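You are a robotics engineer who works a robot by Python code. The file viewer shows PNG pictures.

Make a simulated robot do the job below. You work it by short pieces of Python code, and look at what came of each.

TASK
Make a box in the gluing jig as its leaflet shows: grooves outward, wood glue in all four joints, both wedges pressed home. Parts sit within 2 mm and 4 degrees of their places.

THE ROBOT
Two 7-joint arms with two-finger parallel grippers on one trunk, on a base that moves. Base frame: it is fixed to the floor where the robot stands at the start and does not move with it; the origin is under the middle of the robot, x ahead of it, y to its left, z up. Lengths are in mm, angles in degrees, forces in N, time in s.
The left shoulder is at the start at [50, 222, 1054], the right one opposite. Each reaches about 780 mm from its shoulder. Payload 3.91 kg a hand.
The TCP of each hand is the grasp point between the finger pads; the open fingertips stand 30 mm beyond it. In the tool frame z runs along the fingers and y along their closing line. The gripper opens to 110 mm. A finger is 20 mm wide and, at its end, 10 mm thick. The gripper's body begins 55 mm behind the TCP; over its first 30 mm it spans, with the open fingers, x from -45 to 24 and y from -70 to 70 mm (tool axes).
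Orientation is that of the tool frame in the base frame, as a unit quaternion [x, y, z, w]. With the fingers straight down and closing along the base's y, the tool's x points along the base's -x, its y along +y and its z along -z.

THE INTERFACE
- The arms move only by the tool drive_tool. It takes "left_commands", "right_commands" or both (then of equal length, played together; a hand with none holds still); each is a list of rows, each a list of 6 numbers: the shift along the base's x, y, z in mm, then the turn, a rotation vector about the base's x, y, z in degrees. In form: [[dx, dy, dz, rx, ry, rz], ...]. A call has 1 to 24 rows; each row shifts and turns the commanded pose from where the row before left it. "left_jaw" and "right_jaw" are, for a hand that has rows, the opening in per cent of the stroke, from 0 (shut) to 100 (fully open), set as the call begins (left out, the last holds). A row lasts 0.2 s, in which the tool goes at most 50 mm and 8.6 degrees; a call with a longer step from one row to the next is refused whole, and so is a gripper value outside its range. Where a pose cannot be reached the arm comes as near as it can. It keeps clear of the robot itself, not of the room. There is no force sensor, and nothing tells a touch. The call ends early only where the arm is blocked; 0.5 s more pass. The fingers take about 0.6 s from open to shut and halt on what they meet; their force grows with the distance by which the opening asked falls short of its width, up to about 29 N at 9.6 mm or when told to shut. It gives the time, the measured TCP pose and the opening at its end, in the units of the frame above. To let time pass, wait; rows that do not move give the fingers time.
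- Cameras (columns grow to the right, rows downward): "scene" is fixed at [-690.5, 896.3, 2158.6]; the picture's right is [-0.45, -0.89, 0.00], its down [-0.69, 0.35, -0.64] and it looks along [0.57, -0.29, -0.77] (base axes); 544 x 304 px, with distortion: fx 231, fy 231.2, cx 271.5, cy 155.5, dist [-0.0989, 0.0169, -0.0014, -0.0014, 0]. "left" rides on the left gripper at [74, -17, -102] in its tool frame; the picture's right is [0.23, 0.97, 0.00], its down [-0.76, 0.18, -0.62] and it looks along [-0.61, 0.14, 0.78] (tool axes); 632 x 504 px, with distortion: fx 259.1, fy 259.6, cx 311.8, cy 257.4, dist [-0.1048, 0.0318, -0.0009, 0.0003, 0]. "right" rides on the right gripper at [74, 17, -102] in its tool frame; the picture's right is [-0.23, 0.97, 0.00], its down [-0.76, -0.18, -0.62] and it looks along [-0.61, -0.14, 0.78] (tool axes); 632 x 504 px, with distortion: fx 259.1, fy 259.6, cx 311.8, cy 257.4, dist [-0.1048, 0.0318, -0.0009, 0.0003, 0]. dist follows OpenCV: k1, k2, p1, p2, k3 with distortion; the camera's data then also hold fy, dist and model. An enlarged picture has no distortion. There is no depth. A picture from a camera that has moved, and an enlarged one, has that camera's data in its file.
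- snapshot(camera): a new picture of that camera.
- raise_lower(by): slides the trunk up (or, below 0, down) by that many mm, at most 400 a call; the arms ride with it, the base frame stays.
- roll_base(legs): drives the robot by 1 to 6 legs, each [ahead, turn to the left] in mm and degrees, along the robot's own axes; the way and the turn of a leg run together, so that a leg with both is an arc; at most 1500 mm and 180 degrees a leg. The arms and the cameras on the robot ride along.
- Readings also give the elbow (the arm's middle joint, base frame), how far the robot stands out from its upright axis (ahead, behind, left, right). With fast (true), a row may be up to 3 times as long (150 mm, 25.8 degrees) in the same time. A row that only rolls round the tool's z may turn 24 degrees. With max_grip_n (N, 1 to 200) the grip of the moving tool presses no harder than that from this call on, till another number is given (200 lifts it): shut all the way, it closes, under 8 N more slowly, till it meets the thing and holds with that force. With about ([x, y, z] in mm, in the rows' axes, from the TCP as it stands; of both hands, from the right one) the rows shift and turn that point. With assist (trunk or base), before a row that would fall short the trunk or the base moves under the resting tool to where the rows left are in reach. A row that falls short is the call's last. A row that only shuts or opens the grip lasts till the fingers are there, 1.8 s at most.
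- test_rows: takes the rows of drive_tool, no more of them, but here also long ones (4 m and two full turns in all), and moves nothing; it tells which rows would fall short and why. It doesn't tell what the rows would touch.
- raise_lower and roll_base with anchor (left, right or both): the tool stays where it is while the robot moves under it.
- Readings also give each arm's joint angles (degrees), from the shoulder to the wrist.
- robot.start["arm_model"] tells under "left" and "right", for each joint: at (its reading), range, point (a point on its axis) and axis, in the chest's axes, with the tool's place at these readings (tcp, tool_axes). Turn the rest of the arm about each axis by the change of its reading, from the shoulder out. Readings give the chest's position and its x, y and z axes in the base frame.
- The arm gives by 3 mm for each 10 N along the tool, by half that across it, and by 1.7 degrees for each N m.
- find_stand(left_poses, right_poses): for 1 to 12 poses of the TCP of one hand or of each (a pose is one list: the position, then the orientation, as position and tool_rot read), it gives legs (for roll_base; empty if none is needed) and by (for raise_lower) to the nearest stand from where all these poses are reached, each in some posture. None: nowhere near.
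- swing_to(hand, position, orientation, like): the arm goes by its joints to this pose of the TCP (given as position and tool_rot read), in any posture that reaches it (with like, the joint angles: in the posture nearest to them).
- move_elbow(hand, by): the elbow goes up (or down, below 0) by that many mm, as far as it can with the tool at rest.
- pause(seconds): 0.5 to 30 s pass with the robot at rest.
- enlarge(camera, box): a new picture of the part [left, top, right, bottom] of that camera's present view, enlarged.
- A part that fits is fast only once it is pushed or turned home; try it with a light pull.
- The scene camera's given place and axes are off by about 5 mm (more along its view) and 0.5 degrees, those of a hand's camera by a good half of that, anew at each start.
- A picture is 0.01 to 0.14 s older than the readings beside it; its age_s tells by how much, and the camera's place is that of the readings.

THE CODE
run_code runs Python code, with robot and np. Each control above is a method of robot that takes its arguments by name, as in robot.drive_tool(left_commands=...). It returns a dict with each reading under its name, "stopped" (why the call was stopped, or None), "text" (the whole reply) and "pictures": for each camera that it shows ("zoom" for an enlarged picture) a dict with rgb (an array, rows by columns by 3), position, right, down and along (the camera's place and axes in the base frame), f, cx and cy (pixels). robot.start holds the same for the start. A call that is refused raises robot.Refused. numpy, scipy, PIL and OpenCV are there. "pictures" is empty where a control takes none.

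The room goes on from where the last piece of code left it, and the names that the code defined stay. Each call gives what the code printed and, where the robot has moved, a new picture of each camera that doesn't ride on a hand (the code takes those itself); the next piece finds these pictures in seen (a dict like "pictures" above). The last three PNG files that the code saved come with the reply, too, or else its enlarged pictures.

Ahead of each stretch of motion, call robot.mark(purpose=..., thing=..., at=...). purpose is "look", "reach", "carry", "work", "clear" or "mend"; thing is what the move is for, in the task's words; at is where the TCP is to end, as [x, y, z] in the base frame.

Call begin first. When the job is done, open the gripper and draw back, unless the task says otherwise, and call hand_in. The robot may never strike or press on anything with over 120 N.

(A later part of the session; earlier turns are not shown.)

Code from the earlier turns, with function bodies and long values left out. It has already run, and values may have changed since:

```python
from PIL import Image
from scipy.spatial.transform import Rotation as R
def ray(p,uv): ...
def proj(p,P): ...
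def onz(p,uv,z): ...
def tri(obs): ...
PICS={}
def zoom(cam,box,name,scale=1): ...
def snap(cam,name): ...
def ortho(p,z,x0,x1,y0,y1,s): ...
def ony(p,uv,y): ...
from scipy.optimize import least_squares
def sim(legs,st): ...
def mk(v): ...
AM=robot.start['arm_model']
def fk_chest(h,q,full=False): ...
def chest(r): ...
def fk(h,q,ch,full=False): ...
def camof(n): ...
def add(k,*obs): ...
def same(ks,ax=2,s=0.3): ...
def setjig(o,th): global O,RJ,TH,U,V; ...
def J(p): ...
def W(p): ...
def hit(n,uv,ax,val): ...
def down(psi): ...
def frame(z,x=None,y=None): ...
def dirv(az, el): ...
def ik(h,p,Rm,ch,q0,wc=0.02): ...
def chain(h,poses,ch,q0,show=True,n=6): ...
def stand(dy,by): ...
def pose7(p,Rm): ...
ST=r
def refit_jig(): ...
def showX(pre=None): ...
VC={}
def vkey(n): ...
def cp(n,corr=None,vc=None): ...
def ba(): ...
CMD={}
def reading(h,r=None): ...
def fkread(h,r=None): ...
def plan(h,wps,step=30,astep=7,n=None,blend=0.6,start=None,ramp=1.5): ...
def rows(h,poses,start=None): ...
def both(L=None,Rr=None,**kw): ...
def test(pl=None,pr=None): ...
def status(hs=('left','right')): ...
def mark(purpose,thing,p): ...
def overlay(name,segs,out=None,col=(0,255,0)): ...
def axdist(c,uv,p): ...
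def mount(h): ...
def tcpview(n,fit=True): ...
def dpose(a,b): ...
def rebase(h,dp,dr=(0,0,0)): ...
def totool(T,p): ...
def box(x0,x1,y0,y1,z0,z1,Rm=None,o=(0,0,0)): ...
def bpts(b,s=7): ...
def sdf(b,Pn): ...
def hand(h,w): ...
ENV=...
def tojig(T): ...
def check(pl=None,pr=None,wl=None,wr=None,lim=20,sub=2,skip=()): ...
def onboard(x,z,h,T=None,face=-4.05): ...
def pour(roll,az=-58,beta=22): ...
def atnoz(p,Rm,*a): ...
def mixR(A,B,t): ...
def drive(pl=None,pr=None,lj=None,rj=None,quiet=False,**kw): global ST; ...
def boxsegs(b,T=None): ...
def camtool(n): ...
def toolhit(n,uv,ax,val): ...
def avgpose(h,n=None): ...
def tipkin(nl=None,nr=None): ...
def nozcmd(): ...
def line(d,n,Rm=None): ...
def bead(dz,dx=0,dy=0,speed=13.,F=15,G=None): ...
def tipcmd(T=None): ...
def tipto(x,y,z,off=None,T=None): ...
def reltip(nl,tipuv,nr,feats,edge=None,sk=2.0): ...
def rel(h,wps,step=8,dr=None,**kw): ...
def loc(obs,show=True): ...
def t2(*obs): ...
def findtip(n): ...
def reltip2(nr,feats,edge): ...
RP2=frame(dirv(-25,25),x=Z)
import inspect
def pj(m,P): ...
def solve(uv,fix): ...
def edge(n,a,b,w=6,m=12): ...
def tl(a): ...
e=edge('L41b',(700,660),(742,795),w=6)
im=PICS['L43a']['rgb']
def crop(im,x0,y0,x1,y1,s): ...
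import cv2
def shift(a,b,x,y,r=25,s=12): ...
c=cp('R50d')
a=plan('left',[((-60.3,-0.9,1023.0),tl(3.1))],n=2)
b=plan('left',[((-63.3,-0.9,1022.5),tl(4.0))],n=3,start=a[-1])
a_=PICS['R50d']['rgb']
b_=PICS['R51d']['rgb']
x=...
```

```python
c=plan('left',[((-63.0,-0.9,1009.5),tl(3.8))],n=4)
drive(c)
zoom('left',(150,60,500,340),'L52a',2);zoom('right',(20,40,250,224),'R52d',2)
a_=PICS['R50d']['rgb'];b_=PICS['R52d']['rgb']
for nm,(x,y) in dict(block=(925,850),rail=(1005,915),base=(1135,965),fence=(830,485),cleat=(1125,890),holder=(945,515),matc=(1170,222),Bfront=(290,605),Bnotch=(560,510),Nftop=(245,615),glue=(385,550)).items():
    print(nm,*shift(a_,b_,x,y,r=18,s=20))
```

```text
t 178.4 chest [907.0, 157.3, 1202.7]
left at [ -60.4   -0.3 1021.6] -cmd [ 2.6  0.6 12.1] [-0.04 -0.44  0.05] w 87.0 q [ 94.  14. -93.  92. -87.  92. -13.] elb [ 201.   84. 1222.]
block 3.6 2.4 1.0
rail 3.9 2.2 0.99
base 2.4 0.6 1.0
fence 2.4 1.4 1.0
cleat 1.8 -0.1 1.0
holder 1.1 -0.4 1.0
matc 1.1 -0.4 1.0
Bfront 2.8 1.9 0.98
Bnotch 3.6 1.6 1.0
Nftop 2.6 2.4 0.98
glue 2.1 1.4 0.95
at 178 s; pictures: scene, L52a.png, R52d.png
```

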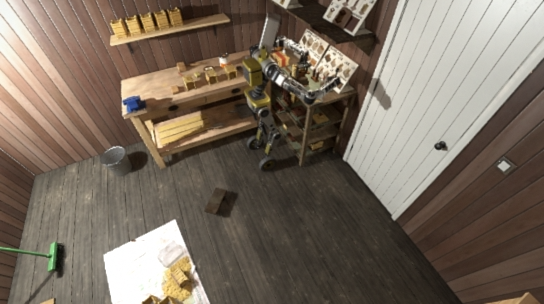

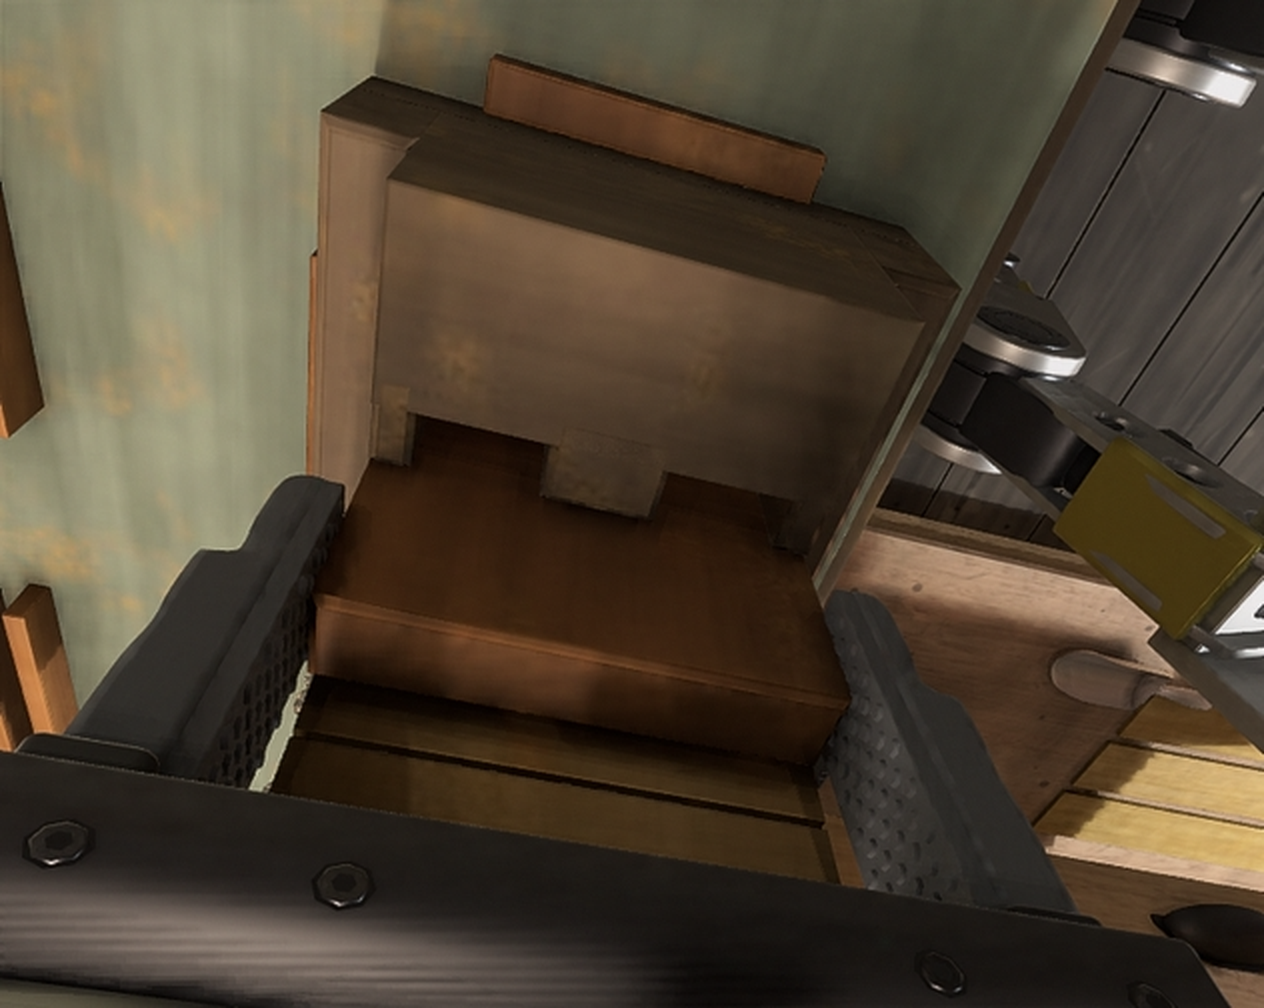

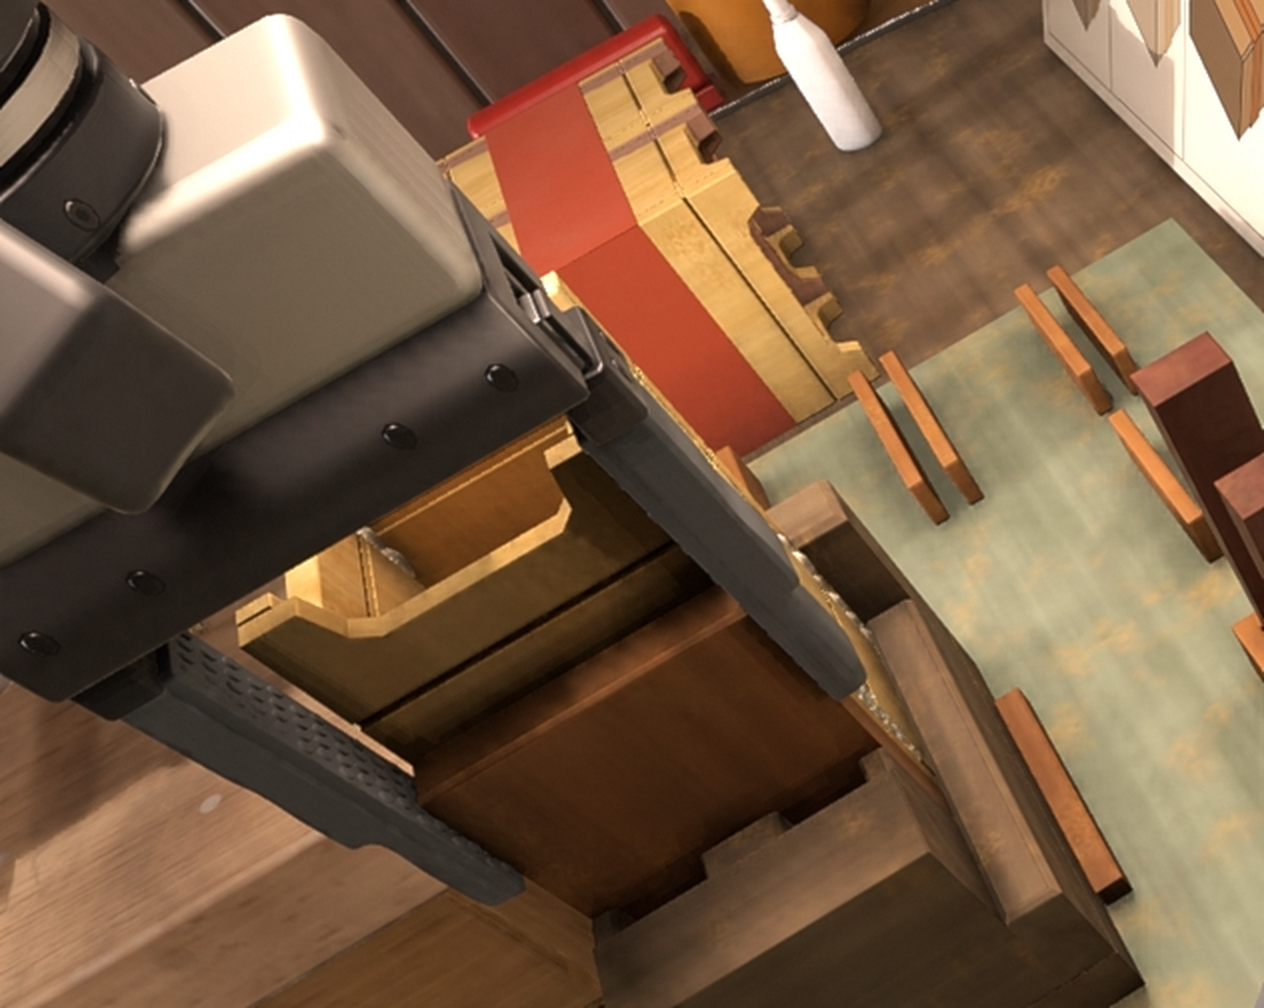

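```python
keys=['wb_b-','wb_f-',(-109.4,-61.4,939.3),'rail_f-',(-109.4,-61.4,894),'base_f-']
uv50=[(387,181),(917,322),(323,119),(953,293),(374,89),(895,234)]
for n in ['L48a','L49a','L50a','L51a','L52a']:
    obs=[]
    for k,u in zip(keys,uv50):
        dx,dy,q=shift(PICS['L50a']['rgb'],PICS[n]['rgb'],u[0],u[1],r=14,s=24);obs.append((n,k,(u[0]+dx,u[1]+dy)))
    T=loc(obs,show=False)
    e1=edge(n,(367,467),(348,505));e2=edge(n,(808,566),(820,604))
    a1=[toolhit(n,e,1,-43.3) for e in e1[:2]];a2=[toolhit(n,e,1,44.2) for e in e2[:2]]
    x48=(a1[0][0]+a2[0][0])/2
    tp=[shift(PICS['L50a']['rgb'],PICS[n]['rgb'],x,y,r=14,s=10)[:2] for x,y in [(335,597),(830,700),(330,672)]]
    print(n,T[0].round(2),'tilt',np.degrees(T[1][0,2]).round(2),'roll',np.degrees(T[1][1,2]).round(2),'yaw',np.degrees(T[1][0,1]).round(2),'x48',a1[0][0].round(2),a2[0][0].round(2),'face@970',(T[0]+T[1]@[x48,0,52]).round(2),'foot',(T[0]+T[1]@[x48+(x48-5.1)*1.3-.5,0,99.6]).round(2),np.round(tp,1).tolist())
```

```text
L48a [ -56.28    0.34 1022.07] tilt 0.23 roll -0.25 yaw -0.05 x48 6.18 6.09 face@970 [-62.21   0.11 970.04] foot [-62.86  -0.09 922.44] [[-2.7, -1.8], [0.8, -0.3], [-8.4, -0.7]]
L49a [ -56.42    0.26 1022.28] tilt 0.93 roll -0.16 yaw 0.02 x48 6.66 5.4 face@970 [-61.6    0.12 970.19] foot [-61.53  -0.02 922.59] [[-3.4, -1.4], [0.7, -0.2], [-8.6, -0.7]]
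L50a [ -59.38    0.13 1022.6 ] tilt 3.13 roll -0.18 yaw -0.01 x48 7.1 6.23 face@970 [-63.19  -0.04 970.31] foot [-62.12  -0.19 922.7 ] [[-0.2, -0.2], [-0.1, -0.1], [-0.1, -0.1]]
L51a [ -59.71   -0.47 1023.59] tilt 4.12 roll 0.32 yaw -0.07 x48 7.72 6.05 face@970 [-62.85  -0.19 971.23] foot [-61.25   0.07 923.62] [[-2.4, 0.4], [-2.6, 0.3], [2.3, 0.3]]
L52a [ -59.65   -0.24 1022.33] tilt 4.31 roll 0.0 yaw -0.08 x48 7.81 6.18 face@970 [-62.72  -0.24 969.95] foot [-61.09  -0.24 922.34] [[-1.6, 1.4], [0.8, 1.6], [1.4, 0.6]]
at 178 s; pictures: none, as the robot has not moved
```

```python
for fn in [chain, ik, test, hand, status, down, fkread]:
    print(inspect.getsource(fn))
print(np.round(RP2,3), tojig(CMD['right'])[0], ST.keys())
print({k:v for k,v in ST.items() if 'joint' in k or 'elbow' in k})
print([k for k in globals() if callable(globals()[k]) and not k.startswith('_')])
print({k:(np.round(b[0]).tolist(),np.round(b[2]).tolist()) for k,b in ENV.items()})
```

```text
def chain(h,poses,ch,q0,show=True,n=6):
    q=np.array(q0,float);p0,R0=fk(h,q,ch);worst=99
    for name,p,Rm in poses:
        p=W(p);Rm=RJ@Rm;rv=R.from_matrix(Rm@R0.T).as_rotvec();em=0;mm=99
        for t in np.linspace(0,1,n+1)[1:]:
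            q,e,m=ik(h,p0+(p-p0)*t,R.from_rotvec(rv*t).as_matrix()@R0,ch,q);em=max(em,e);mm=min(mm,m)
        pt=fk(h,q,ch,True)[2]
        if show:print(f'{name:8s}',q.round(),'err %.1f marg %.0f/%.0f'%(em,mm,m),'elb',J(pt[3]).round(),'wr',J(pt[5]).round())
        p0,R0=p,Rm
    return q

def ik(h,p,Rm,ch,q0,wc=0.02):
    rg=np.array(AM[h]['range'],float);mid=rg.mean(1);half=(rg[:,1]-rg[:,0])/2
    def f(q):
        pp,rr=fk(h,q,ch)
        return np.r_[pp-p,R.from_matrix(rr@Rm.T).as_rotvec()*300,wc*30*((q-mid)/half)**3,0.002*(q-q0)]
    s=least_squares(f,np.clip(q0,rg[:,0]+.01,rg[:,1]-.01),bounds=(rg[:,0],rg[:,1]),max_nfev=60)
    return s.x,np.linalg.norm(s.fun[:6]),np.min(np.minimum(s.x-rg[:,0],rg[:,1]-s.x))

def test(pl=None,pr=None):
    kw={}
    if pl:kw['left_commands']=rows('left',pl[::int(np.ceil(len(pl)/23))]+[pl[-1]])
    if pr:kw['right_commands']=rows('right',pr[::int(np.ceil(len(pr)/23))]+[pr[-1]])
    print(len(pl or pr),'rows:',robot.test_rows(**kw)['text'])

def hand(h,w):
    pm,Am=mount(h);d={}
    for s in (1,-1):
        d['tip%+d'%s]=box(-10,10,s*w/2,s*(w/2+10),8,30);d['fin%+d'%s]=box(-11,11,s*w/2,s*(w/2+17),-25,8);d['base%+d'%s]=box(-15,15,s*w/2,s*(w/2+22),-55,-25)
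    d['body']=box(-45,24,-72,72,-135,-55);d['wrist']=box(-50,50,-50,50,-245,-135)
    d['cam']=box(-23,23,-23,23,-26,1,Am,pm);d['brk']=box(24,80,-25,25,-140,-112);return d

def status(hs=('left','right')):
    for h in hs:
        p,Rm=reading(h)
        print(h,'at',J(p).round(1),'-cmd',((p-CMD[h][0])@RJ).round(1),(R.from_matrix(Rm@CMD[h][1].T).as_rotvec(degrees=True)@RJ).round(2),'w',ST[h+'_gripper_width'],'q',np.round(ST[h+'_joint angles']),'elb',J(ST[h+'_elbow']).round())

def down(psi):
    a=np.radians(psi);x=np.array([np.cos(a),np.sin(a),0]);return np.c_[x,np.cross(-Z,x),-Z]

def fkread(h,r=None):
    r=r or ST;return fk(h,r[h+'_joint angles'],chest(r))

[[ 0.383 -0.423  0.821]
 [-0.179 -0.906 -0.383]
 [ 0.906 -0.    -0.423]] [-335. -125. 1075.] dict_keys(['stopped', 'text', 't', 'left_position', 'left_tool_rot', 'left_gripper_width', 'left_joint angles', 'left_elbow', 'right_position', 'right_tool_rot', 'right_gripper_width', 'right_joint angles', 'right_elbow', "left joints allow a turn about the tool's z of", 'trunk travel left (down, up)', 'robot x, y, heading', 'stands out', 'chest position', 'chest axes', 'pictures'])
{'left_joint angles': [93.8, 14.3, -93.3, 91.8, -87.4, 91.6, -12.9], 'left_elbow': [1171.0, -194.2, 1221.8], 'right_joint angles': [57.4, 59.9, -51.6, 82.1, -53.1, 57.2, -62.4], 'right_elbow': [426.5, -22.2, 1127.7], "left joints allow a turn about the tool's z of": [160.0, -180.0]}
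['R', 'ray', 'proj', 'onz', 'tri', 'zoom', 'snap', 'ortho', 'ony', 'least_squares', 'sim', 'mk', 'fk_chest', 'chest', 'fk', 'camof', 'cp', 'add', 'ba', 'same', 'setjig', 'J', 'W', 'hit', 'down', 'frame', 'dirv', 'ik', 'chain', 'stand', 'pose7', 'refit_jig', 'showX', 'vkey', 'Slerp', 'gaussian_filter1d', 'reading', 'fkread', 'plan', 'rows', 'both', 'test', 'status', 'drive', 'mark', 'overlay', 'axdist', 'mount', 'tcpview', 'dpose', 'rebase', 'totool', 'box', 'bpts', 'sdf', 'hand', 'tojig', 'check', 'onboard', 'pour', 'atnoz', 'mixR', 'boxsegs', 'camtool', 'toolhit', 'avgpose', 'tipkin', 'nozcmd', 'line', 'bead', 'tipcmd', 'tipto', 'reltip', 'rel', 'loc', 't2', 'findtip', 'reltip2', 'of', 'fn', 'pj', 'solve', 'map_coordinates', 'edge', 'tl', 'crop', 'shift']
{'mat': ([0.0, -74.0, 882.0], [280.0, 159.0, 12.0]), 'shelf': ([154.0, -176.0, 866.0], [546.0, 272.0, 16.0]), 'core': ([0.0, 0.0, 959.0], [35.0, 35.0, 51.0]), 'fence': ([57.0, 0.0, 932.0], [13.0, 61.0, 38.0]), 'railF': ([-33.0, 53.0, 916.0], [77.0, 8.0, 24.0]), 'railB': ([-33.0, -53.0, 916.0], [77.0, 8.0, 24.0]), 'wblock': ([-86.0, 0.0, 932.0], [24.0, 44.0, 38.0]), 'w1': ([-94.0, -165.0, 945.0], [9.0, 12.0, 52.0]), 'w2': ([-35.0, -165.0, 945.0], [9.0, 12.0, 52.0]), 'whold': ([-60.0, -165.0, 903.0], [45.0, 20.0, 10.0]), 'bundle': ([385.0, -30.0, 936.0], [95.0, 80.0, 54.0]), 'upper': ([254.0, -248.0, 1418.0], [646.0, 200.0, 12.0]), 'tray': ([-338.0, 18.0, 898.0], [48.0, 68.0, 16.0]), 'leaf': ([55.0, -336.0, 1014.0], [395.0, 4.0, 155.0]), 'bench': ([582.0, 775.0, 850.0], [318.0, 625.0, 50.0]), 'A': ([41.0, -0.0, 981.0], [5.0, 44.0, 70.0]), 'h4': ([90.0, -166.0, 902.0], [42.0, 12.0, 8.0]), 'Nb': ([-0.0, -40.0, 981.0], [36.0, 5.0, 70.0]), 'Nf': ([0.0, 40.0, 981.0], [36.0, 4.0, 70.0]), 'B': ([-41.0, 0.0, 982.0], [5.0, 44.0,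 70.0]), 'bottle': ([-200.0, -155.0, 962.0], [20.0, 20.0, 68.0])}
at 178 s; pictures: none, as the robot has not moved
```

```python
def segd(a,b,c,d):
    t=np.linspace(0,1,30)[:,None];A=a+(b-a)*t;B=c+(d-c)*t;return np.linalg.norm(A[:,None]-B[None],axis=2).min()
def armpts(h,q):
    p,Rm,pt=fk(h,q,chest(ST),True)[:3];return [J(pt[1]),J(pt[3]),J(pt[5]),J(p-Rm[:,2]*135)]
def armd(ql,qr):
    a=armpts('left',ql);b=armpts('right',qr);return [round(min(segd(a[i],a[i+1],b[j],b[j+1]) for j in range(3))) for i in range(3)]
ql=np.array(ST['left_joint angles']);qr=np.array(ST['right_joint angles'])
print(np.round(armpts('left',ql)),np.round(armpts('right',qr)))
print(AM['right']['range'])
for psi in (0,180):
    q=chain('right',[('mid',(-230,-160,1110),mixR(RP2,down(psi),.55)),('pre',(-97,-166,1065),down(psi))],chest(ST),qr);print(armd(ql,q))
    q=chain('right',[('grip',(-97,-164.5,1008),down(psi)),('up',(-97,-164.5,1100),down(psi)),('over',(-72,-24,1090),down(psi)),('in',(-72,-24,1035),down(psi))],chest(ST),q)
    pr=plan('right',[((-230,-160,1110),mixR(RP2,down(psi),.55)),((-135,-166,1095),mixR(RP2,down(psi),.9)),((-97,-166,1065),down(psi))],step=30,astep=7)
    check(None,pr,lim=35);test(None,pr)
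```

```text
[[ 146.  377. 1203.]
 [ 202.   85. 1221.]
 [ -74.    0. 1211.]
 [ -70.    0. 1156.]] [[-298.  374. 1203.]
 [-547.  229. 1126.]
 [-486.  -52. 1155.]
 [-441.  -73. 1132.]]
[[-66.0, 170.0], [-23.0, 147.0], [-147.0, 147.0], [2.0, 144.0], [-164.0, 164.0], [-115.0, 115.0], [-172.0, 172.0]]
mid      [ 96.  35. -86.  66. -69.  76. -49.] err 0.0 marg 39/39 elb [-452.  121. 1232.] wr [-319. -132. 1275.]
pre      [ 97.  -7. -96.  27. -81.  93. -56.] err 0.0 marg 16/16 elb [-241.   84. 1236.] wr [ -97. -166. 1255.]
[386, 109, 109]
grip     [ 91.  -5. -95.  31. -85.  88. -54.] err 0.0 marg 17/18 elb [-250.   80. 1206.] wr [ -97. -165. 1198.]
up       [100.  -9. -96.  23. -79.  97. -58.] err 0.0 marg 14/14 elb [-232.   88. 1253.] wr [ -97. -165. 1290.]
over     [ 110.   11. -102.   83.  -70.   85.  -21.] err 0.0 marg 22/30 elb [-334.   95. 1300.] wr [ -72.  -24. 1280.]
in       [ 102.   12. -102.   85.  -77.   82.  -18.] err 0.0 marg 31/33 elb [-337.   85. 1262.] wr [ -72.  -24. 1225.]
clearance [((20.7, 11.5), ('R:body', 'L:body'))]
13 rows: every row is in reach
mid      [  95.   42.  -87.   93. -107.   66.   83.] err 0.0 marg 43/49 elb [-481.  140. 1226.] wr [-267.  -51. 1261.]
pre      [ 97.  -7. -97.  27. -80.  93. 124.] err 0.0 marg 16/16 elb [-241.   84. 1237.] wr [ -97. -166. 1255.]
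[386, 110, 110]
grip     [ 91.  -5. -96.  31. -84.  88. 126.] err 0.0 marg 17/18 elb [-250.   80. 1207.] wr [ -97. -165. 1198.]
up       [100.  -9. -97.  23. -78.  96. 122.] err 0.0 marg 14/14 elb [-232.   88. 1254.] wr [ -97. -164. 1290.]
over     [ 117.    9. -111.   83.  -61.   78.  156.] err 0.0 marg 16/16 elb [-325.  106. 1330.] wr [ -72.  -24. 1280.]
in       [ 108.   10. -110.   85.  -70.   76.  160.] err 0.0 marg 12/12 elb [-329.   91. 1290.] wr [ -72.  -24. 1225.]
clearance [((3.9, 20.0), ('R:wrist', 'L:wrist')), ((5.8, 21.0), ('R:body', 'L:wrist')), ((7.8, 22.5), ('R:body', 'L:body')), ((20.5, 19.0), ('R:body', 'L:cam')), ((30.5, 18.5), ('R:tip+1', 'bottle')), ((34.4, 19.5), ('R:body', 'L:brk'))]
25 rows: every row is in reach
at 178 s; pictures: scene
```

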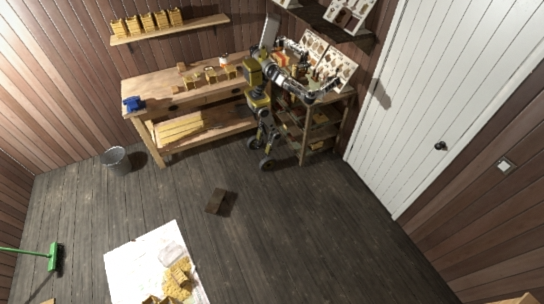

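```python
def gam(im,g=0.6): return (255*(im/255.)**g).astype(np.uint8)
Image.fromarray(gam(crop(PICS['L39a']['rgb'],560,520,800,840,4))).save('o.png')
Image.fromarray(gam(crop(PICS['L42a']['rgb'],620,780,860,1008,4))).save('o2.png')
n='L42a'
def eh(n,a,b,ax,val,w=4):
    e=edge(n,a,b,w=w);return [hit(n,x,ax,val).tolist() for x in e[:2]],round(e[2],2)
print('B outer',eh(n,(836,385),(868,480),1,-43.7),eh(n,(886,530),(903,582),1,-43.7))
print('A outer',eh(n,(50,365),(370,258),1,-43.7))
print('A inner',eh(n,(135,388),(250,340),1,-43.7))
print('fence',eh(n,(322,145),(325,265),2,969),eh(n,(384,150),(384,245),2,939.5))
print('tops',[hit(n,u,1,-43.7).tolist() for u in [(31,369),(120,389),(128,397),(838,561),(836,574),(904,588)]])
print('L39a Nf edge',eh('L39a',(652,690),(645,755),1,35.6))
```

```text
B outer ([[-44.7, -43.7, 949.7], [-45.2, -43.7, 1012.8]], np.float64(0.15)) ([[-45.4, -43.7, 1034.0], [-45.5, -43.7, 1050.9]], np.float64(0.15))
A outer ([[42.9, -43.7, 1046.7], [44.2, -43.7, 945.3]], np.float64(0.12))
A inner ([[34.1, -43.7, 1048.0], [35.6, -43.7, 1018.4]], np.float64(1.85))
fence ([[43.6, -60.5, 969.0], [43.7, -44.8, 969.0]], np.float64(0.11)) ([[43.5, -59.6, 939.5], [43.5, -45.3, 939.5]], np.float64(0.08))
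tops [[43.1, -43.7, 1049.3], [35.1, -43.7, 1049.0], [33.5, -43.7, 1050.7], [-38.3, -43.7, 1049.2], [-37.8, -43.7, 1053.3], [-45.3, -43.7, 1052.7]]
L39a Nf edge ([[-36.5, 35.6, 1010.5], [-36.9, 35.6, 1040.2]], np.float64(0.39))
at 178 s; pictures: o.png, o2.png
```

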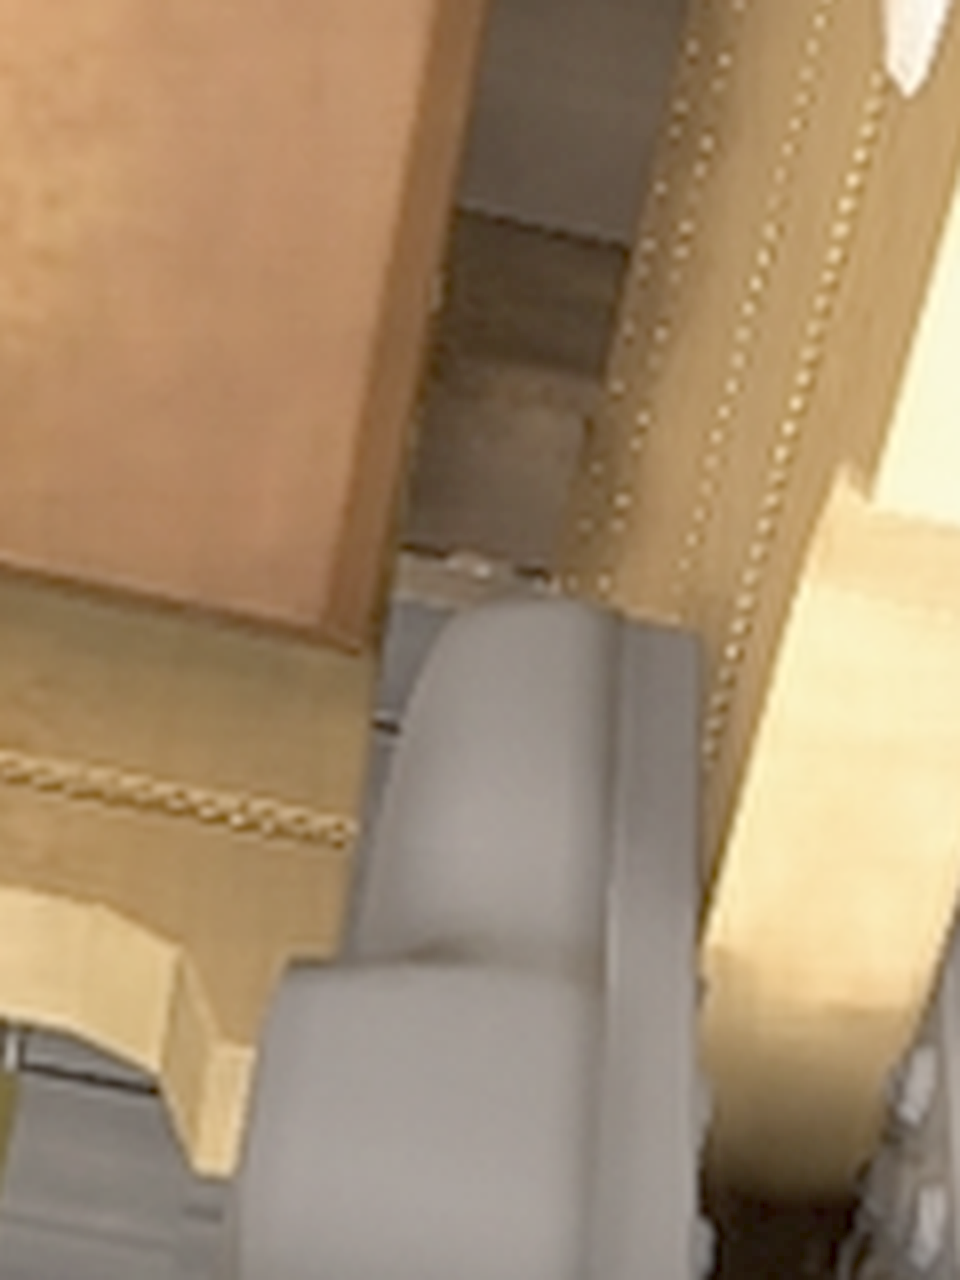

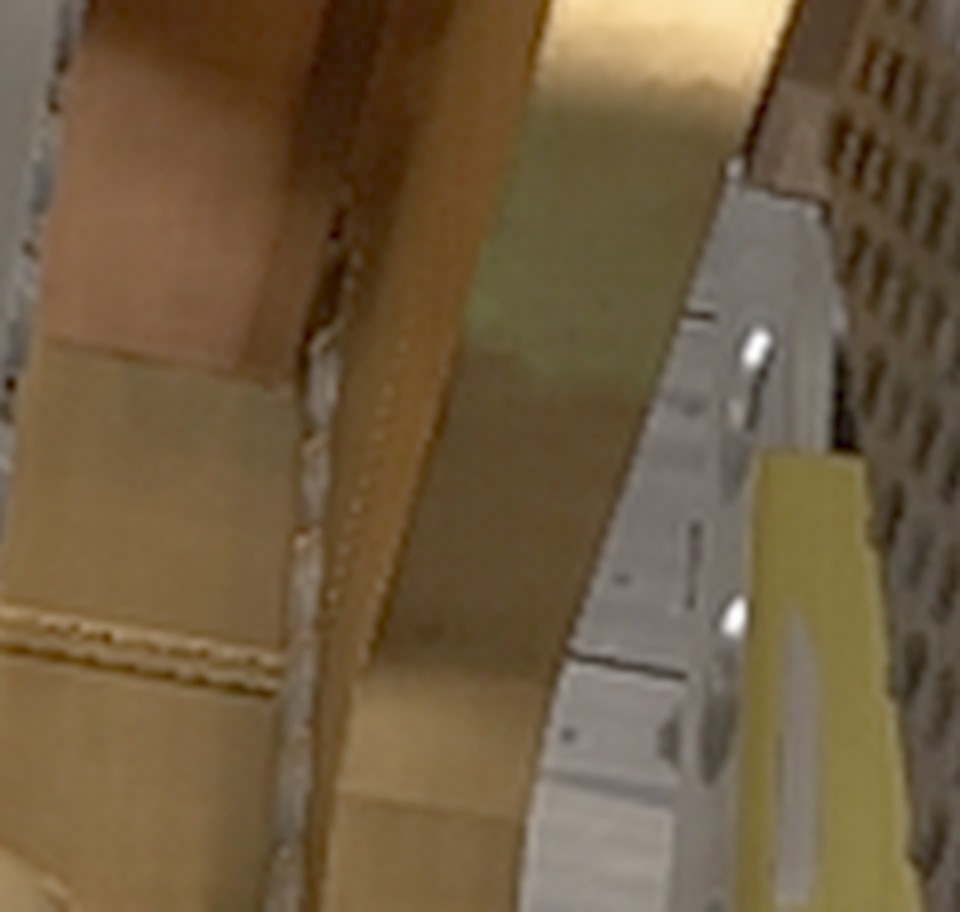

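```python
zoom('right',(130,130,210,210),'R52b',2)
zoom('left',(225,160,325,240),'L52b',2)
zoom('left',(325,170,425,270),'L52c',2)
for n in ['R52b','L52b','L52c']: Image.fromarray(gam(PICS[n]['rgb'],.7)).save(n+'g.png')
```

```text
at 178 s; pictures: R52bg.png, L52bg.png, L52cg.png
```

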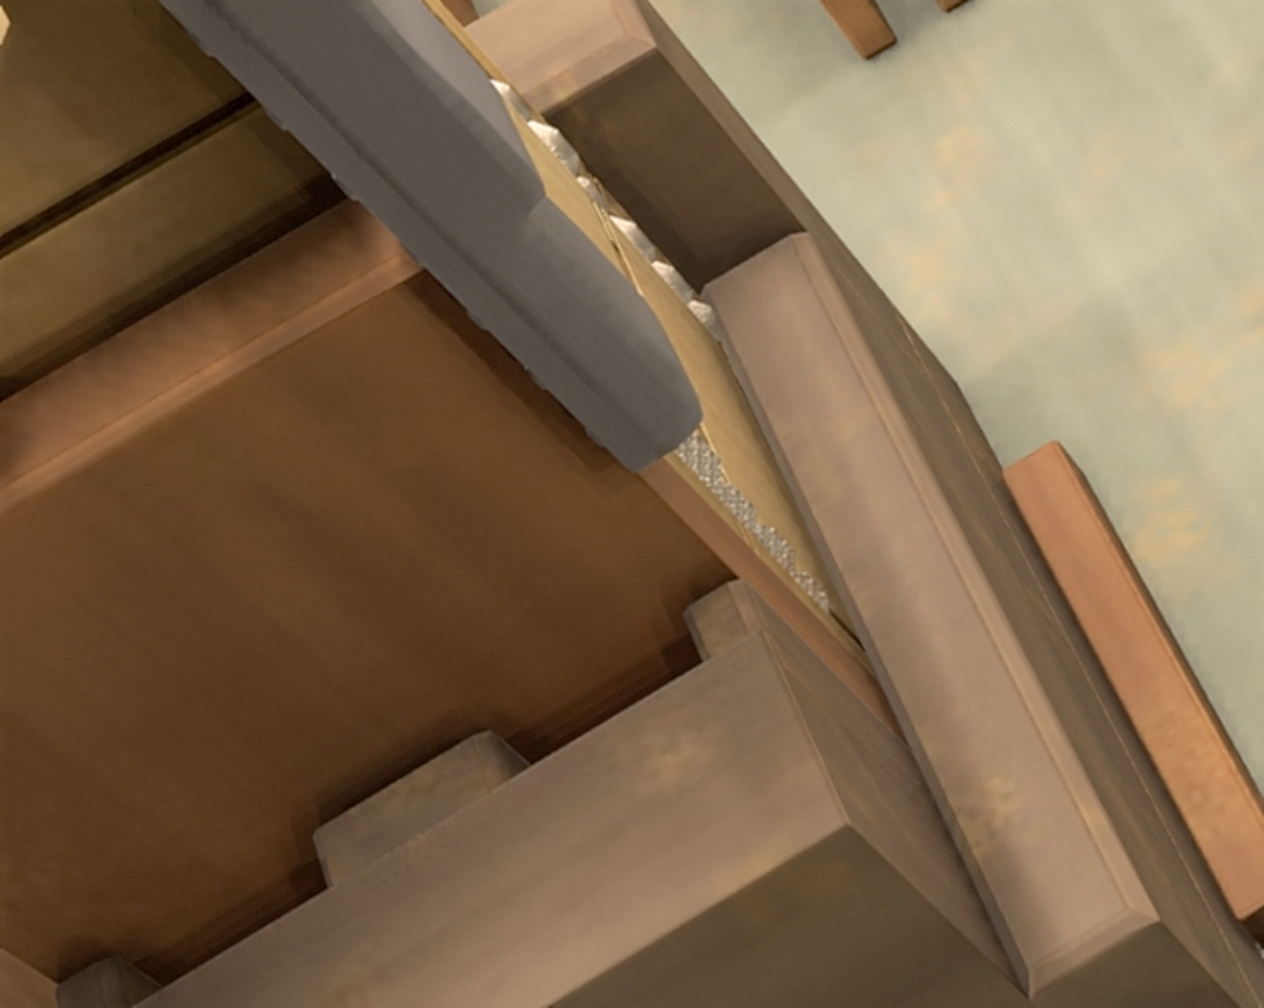

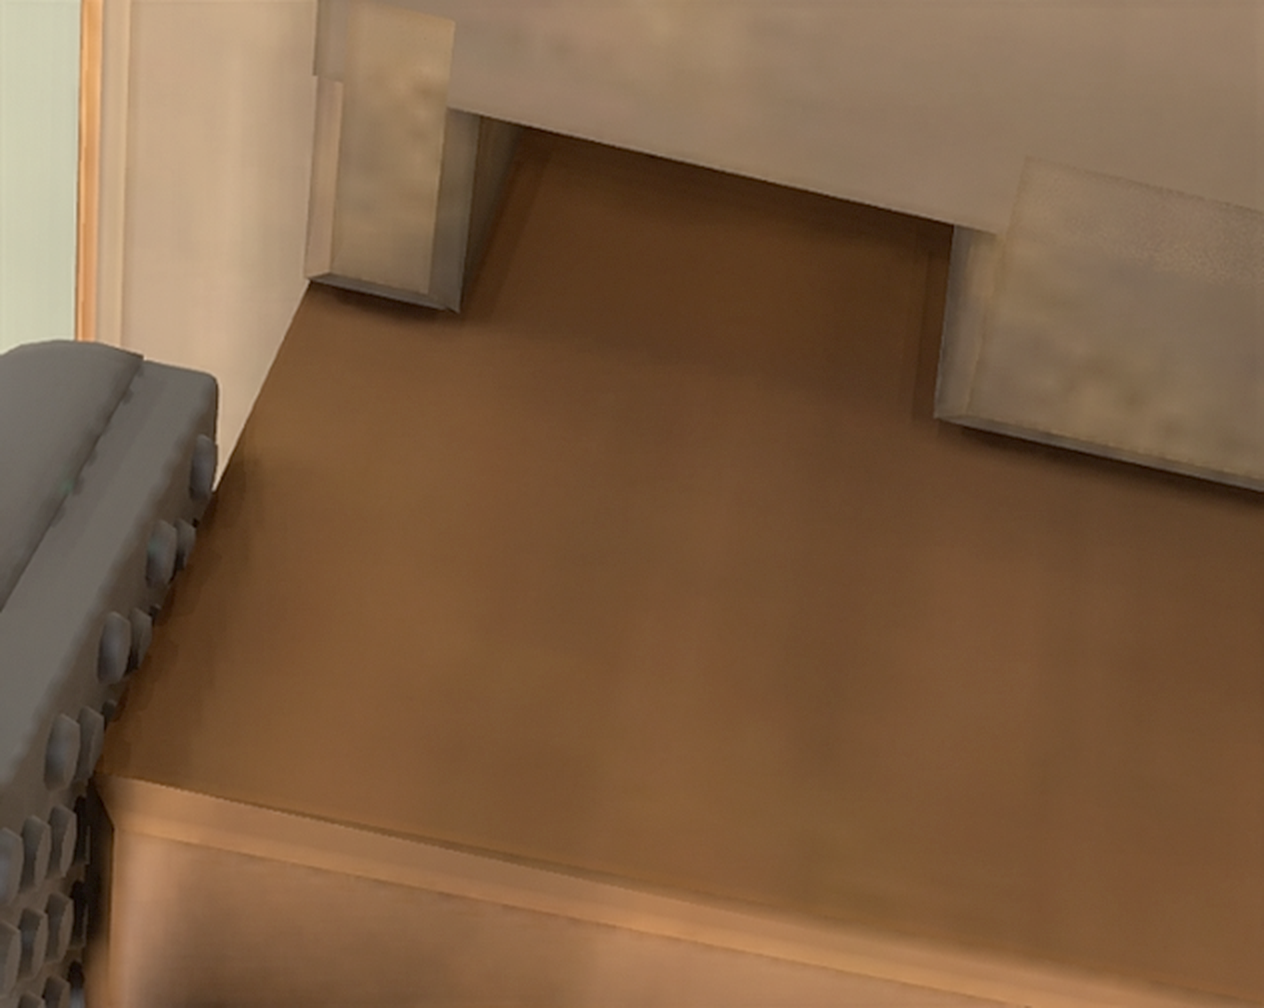

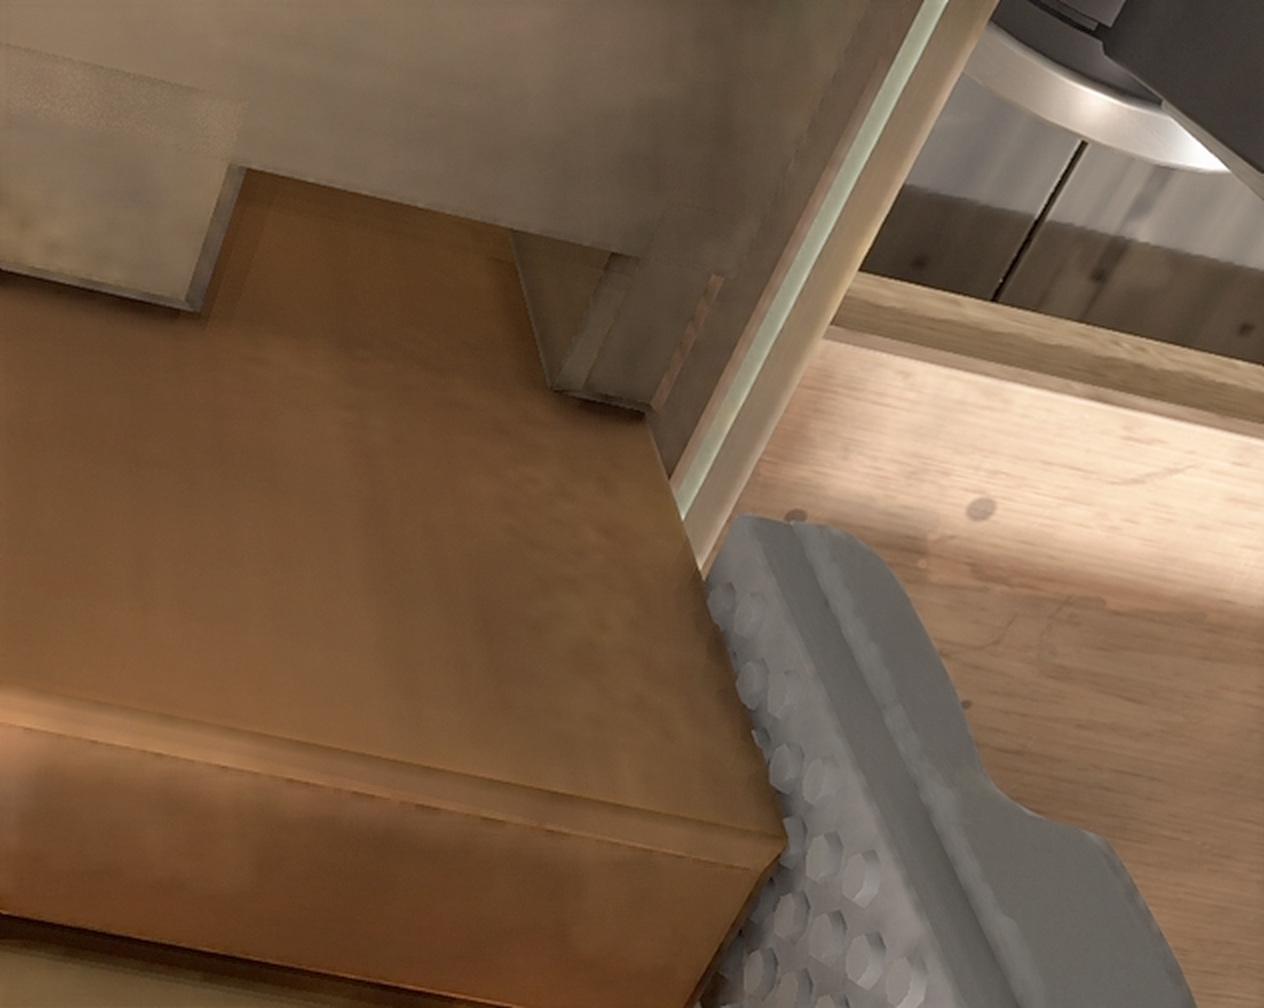

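```python
TR=loc([('R52b','wb_b-',(848,825)),('R52b',(-109.4,-61.4,939.3),(1159,919)),('R52b',(43.6,-61.4,969),(657,46)),('R52b',(43.6,-61.4,939.3),(806,233)),('R52b',(-109.4,-44.3,939.3),(1031,997)),('R52b',(69.2,-61.4,894),(957,382)),('R52b',(-62.7,10.9,969),(313,836)),('R52b',(-62.7,-44,969),(741,579))])
eL=edge('L52b',(304,293),(224,470),w=6);eR=edge('L52c',(651,428),(698,560),w=6);print(eL,eR)
cL=cp('L52b');cR_=cp('L52c')
def rayj(n,uv):
    c=cp(n);return J(c['position']),ray(c,uv)@RJ
def linedist(o,d,p,e):
    nn=np.cross(d,e);return (p-o)@nn/np.linalg.norm(nn)
eR1=edge('R52b',(645,480),(728,567),w=5);eR2=edge('R52b',(668,462),(860,665),w=4);print(eR1,eR2)
def f(x,useR=True):
    u0,v0,tilt,roll,z0=x
    Rm=R.from_rotvec([np.radians(roll),-np.radians(tilt),0]).as_matrix();c=np.array([u0,v0,970.]);e=Rm[:,2];o=[]
    for n,ee,s in (('L52b',eL,-1),('L52c',eR,1)):
        for uv in ee[:2]: o.append(linedist(*rayj(n,uv),c+Rm@[0,s*43.7,0],e))
    for n,uv,s in (('L52b',(98,770),-1),('L52c',(786,838),1)):
        oo,d=rayj(n,uv);p=c+Rm@[0,s*43.7,z0];o+=list(np.cross(p-oo,d/np.linalg.norm(d))*.5)
    o.append(roll/.3*.1)
    if useR:
        for uv in eR1[:2]:o.append(.5*linedist(*rayj('R52b',uv),c+Rm@[0,-43.7,0],e))
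        for uv in eR2[:2]:o.append(.5*linedist(*rayj('R52b',uv),c+Rm@[15.5,-43.7,0],e))
    return np.array(o)
for useR in (False,True):
    s=least_squares(f,[-62,0,1,0,45],args=(useR,));print(s.x.round(2),np.round(s.fun,2),'foot',s.x[0]+48*np.radians(s.x[2]))
print([hit('L52b',u,2,969) for u in [(306,277),(460,311),(934,417)]],[hit('L52c',u,2,969) for u in [(202,313),(551,389),(652,410)]])
```

```text
loc max res mm 0.62 tcp [-328.8 -123.5 1071.4] -cmd [ 6.2  1.5 -3.6] [ 0.1   0.19 -0.2 ]
(array([303.85104633, 292.93267631]), array([223.2377077 , 469.65546111]), np.float64(0.08640886436871996)) (array([650.26023788, 428.26340015]), array([695.99207425, 560.71494326]), np.float64(0.16771957624217945))
(array([644.8051996 , 480.18584406]), array([728.37568648, 566.64158646]), np.float64(0.0805177013649808)) (array([668., 462.]), array([861.12610089, 663.93491935]), np.float64(0.22221648293782395))
[-62.22  -0.19   1.11  -0.01  45.24] [ 0.   -0.07 -0.05  0.05  0.12  0.05  0.08  0.02 -0.08 -0.03 -0.  ] foot -61.290592835146946
[-62.25  -0.15   1.05   0.04  45.21] [-0.03 -0.09 -0.09  0.03  0.11  0.04  0.08  0.02 -0.07 -0.02  0.01  0.04  0.05  0.05  0.02] foot -61.36409983599387
[array([-61.6, -44.3, 969. ]), array([-61.6, -36.4, 969. ]), array([-61.5, -11.2, 969. ])] [array([-61.4,  12.2, 969. ]), array([-61.4,  37.2, 969. ]), array([-61.5,  44.6, 969. ])]
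at 178 s; pictures: none, as the robot has not moved
```

```python
zoom('left',(205,225,295,297),'L52d',2)
zoom('left',(335,245,425,317),'L52e',2)
for n in ['L52d','L52e']: Image.fromarray(gam(PICS[n]['rgb'],.6)).save(n+'g.png')
Image.fromarray(gam(crop(PICS['R52b']['rgb'],640,420,940,760,3),.7)).save('o.png')
```

```text
at 178 s; pictures: L52dg.png, L52eg.png, o.png
```

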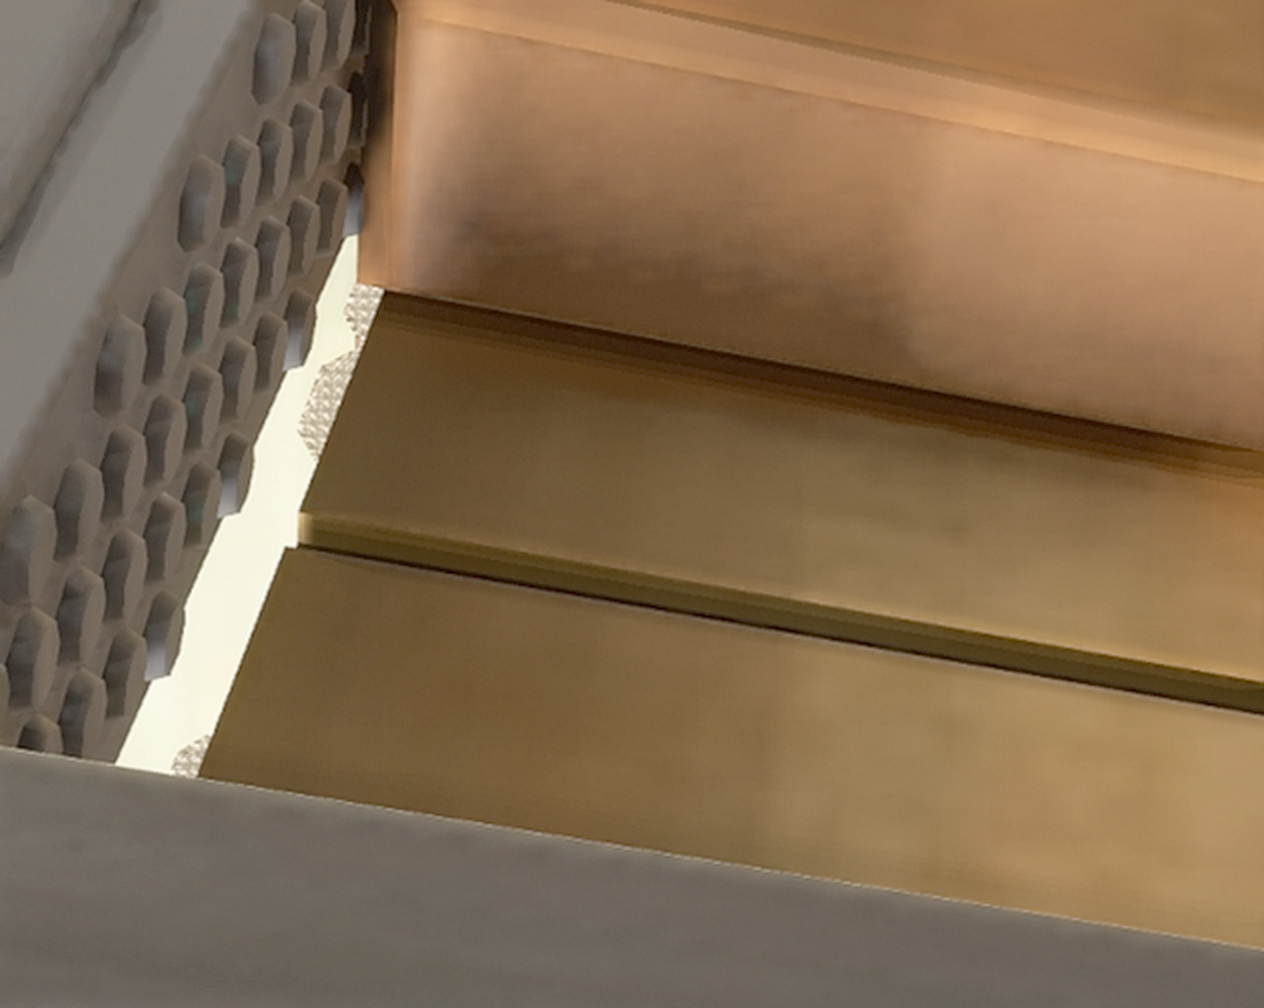

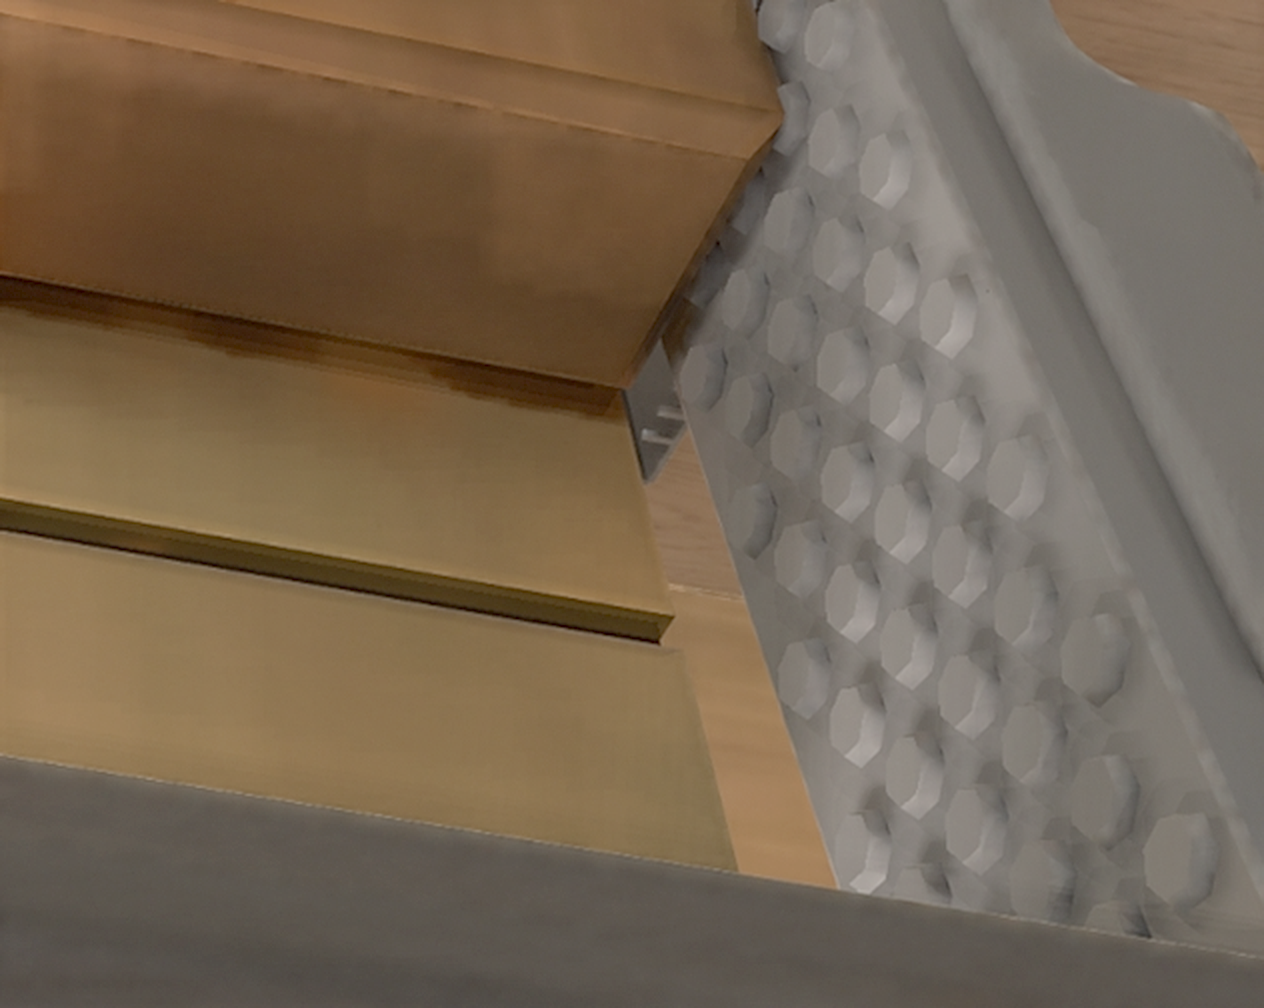

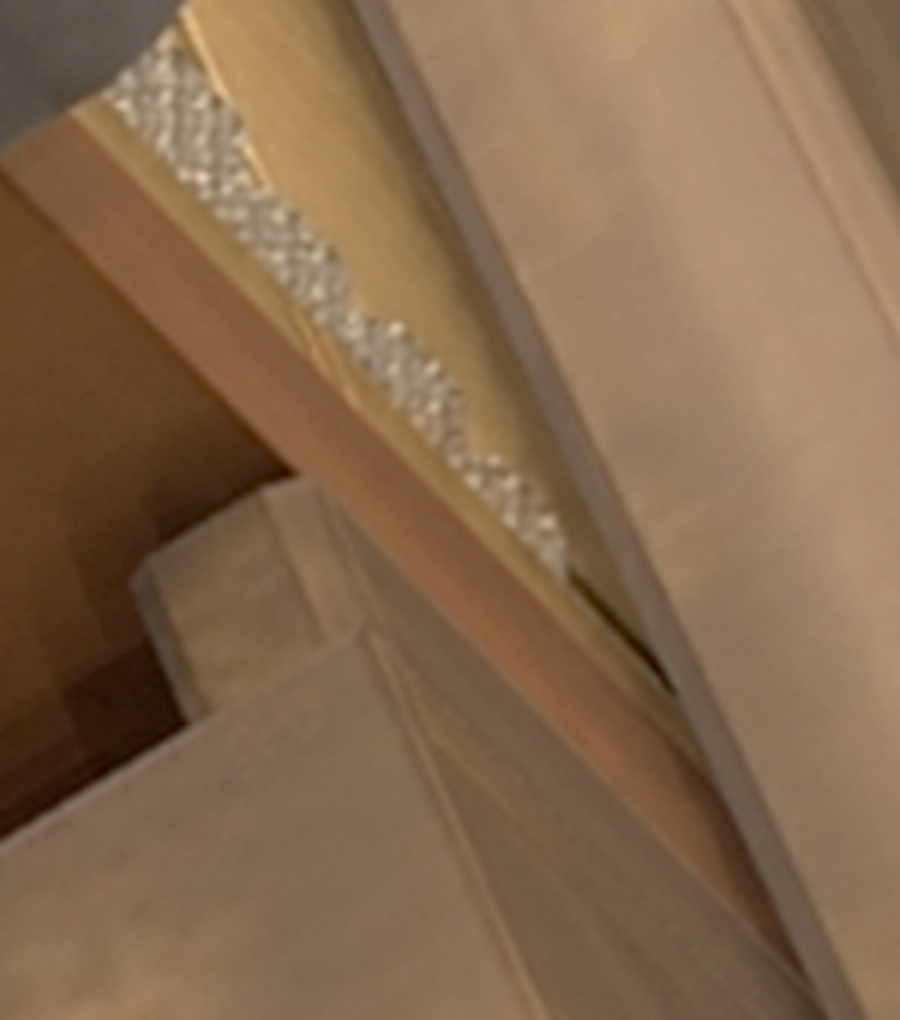

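```python
def pairw(a,b,w):
    oa,da=rayj(*a);ob,db=rayj(*b)
    def f(z):
        pa=oa+da*(z-oa[2])/da[2];pb=ob+db*(z-ob[2])/db[2];return pa,pb
    z=least_squares(lambda z:[np.linalg.norm(np.subtract(*f(z[0])))-w],[1000.]).x[0];return np.round(f(z),2).tolist()
print('groove lo',pairw(('L52d',(300,512)),('L52e',(675,616)),87.4))
print('groove hi',pairw(('L52d',(285,548)),('L52e',(679,650)),87.4))
print('caul near',pairw(('L52b',(98,770)),('L52c',(786,838)),87.4))
print('caul far',[hit('L52d',(385,289),2,1016.9),hit('L52e',(624,388),2,1016.9)])
print('ribs',pairw(('L52b',(306,277)),('L52c',(652,410)),87.85))
print('B edges',eh('L52d',(378,305),(306,500),1,-43.0),eh('L52d',(280,560),(205,765),1,-43.0),eh('L52e',(630,405),(668,590),1,44.4),eh('L52e',(683,665),(735,860),1,44.4))
print('L42a caul/rib', [hit('L41b',u,2,968.9).tolist() for u in [(862,431),(826,551)]])
print('L14a',[hit('L14a',u,2,968.9).tolist() for u in [(365,288),(368,343),(384,752),(384,787)]])
```

```text
groove lo [[-45.98, -43.16, 1027.38], [-45.71, 44.24, 1027.38]]
groove hi [[-45.74, -43.26, 1029.07], [-45.56, 44.14, 1029.07]]
caul near [[-63.02, -43.65, 1014.95], [-62.68, 43.75, 1014.95]]
caul far [array([ -48.1,  -42.6, 1016.9]), array([ -48. ,   43. , 1016.9])]
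ribs [[-62.59, -44.01, 970.8], [-62.53, 43.84, 970.8]]
B edges ([[-46.9, -43.0, 1016.5], [-46.9, -43.0, 1027.6]], np.float64(0.23)) ([[-47.0, -43.0, 1030.9], [-46.9, -43.0, 1040.7]], np.float64(0.23)) ([[-45.8, 44.4, 1015.5], [-45.3, 44.4, 1025.7]], np.float64(1.35)) ([[-45.4, 44.4, 1029.6], [-45.6, 44.4, 1039.4]], np.float64(0.33))
L42a caul/rib [[-62.6, -44.0, 968.9], [-62.8, -35.9, 968.9]]
L14a [[-62.4, 44.2, 968.9], [-62.3, 36.3, 968.9], [-62.1, -36.2, 968.9], [-62.3, -43.9, 968.9]]
at 178 s; pictures: none, as the robot has not moved
```

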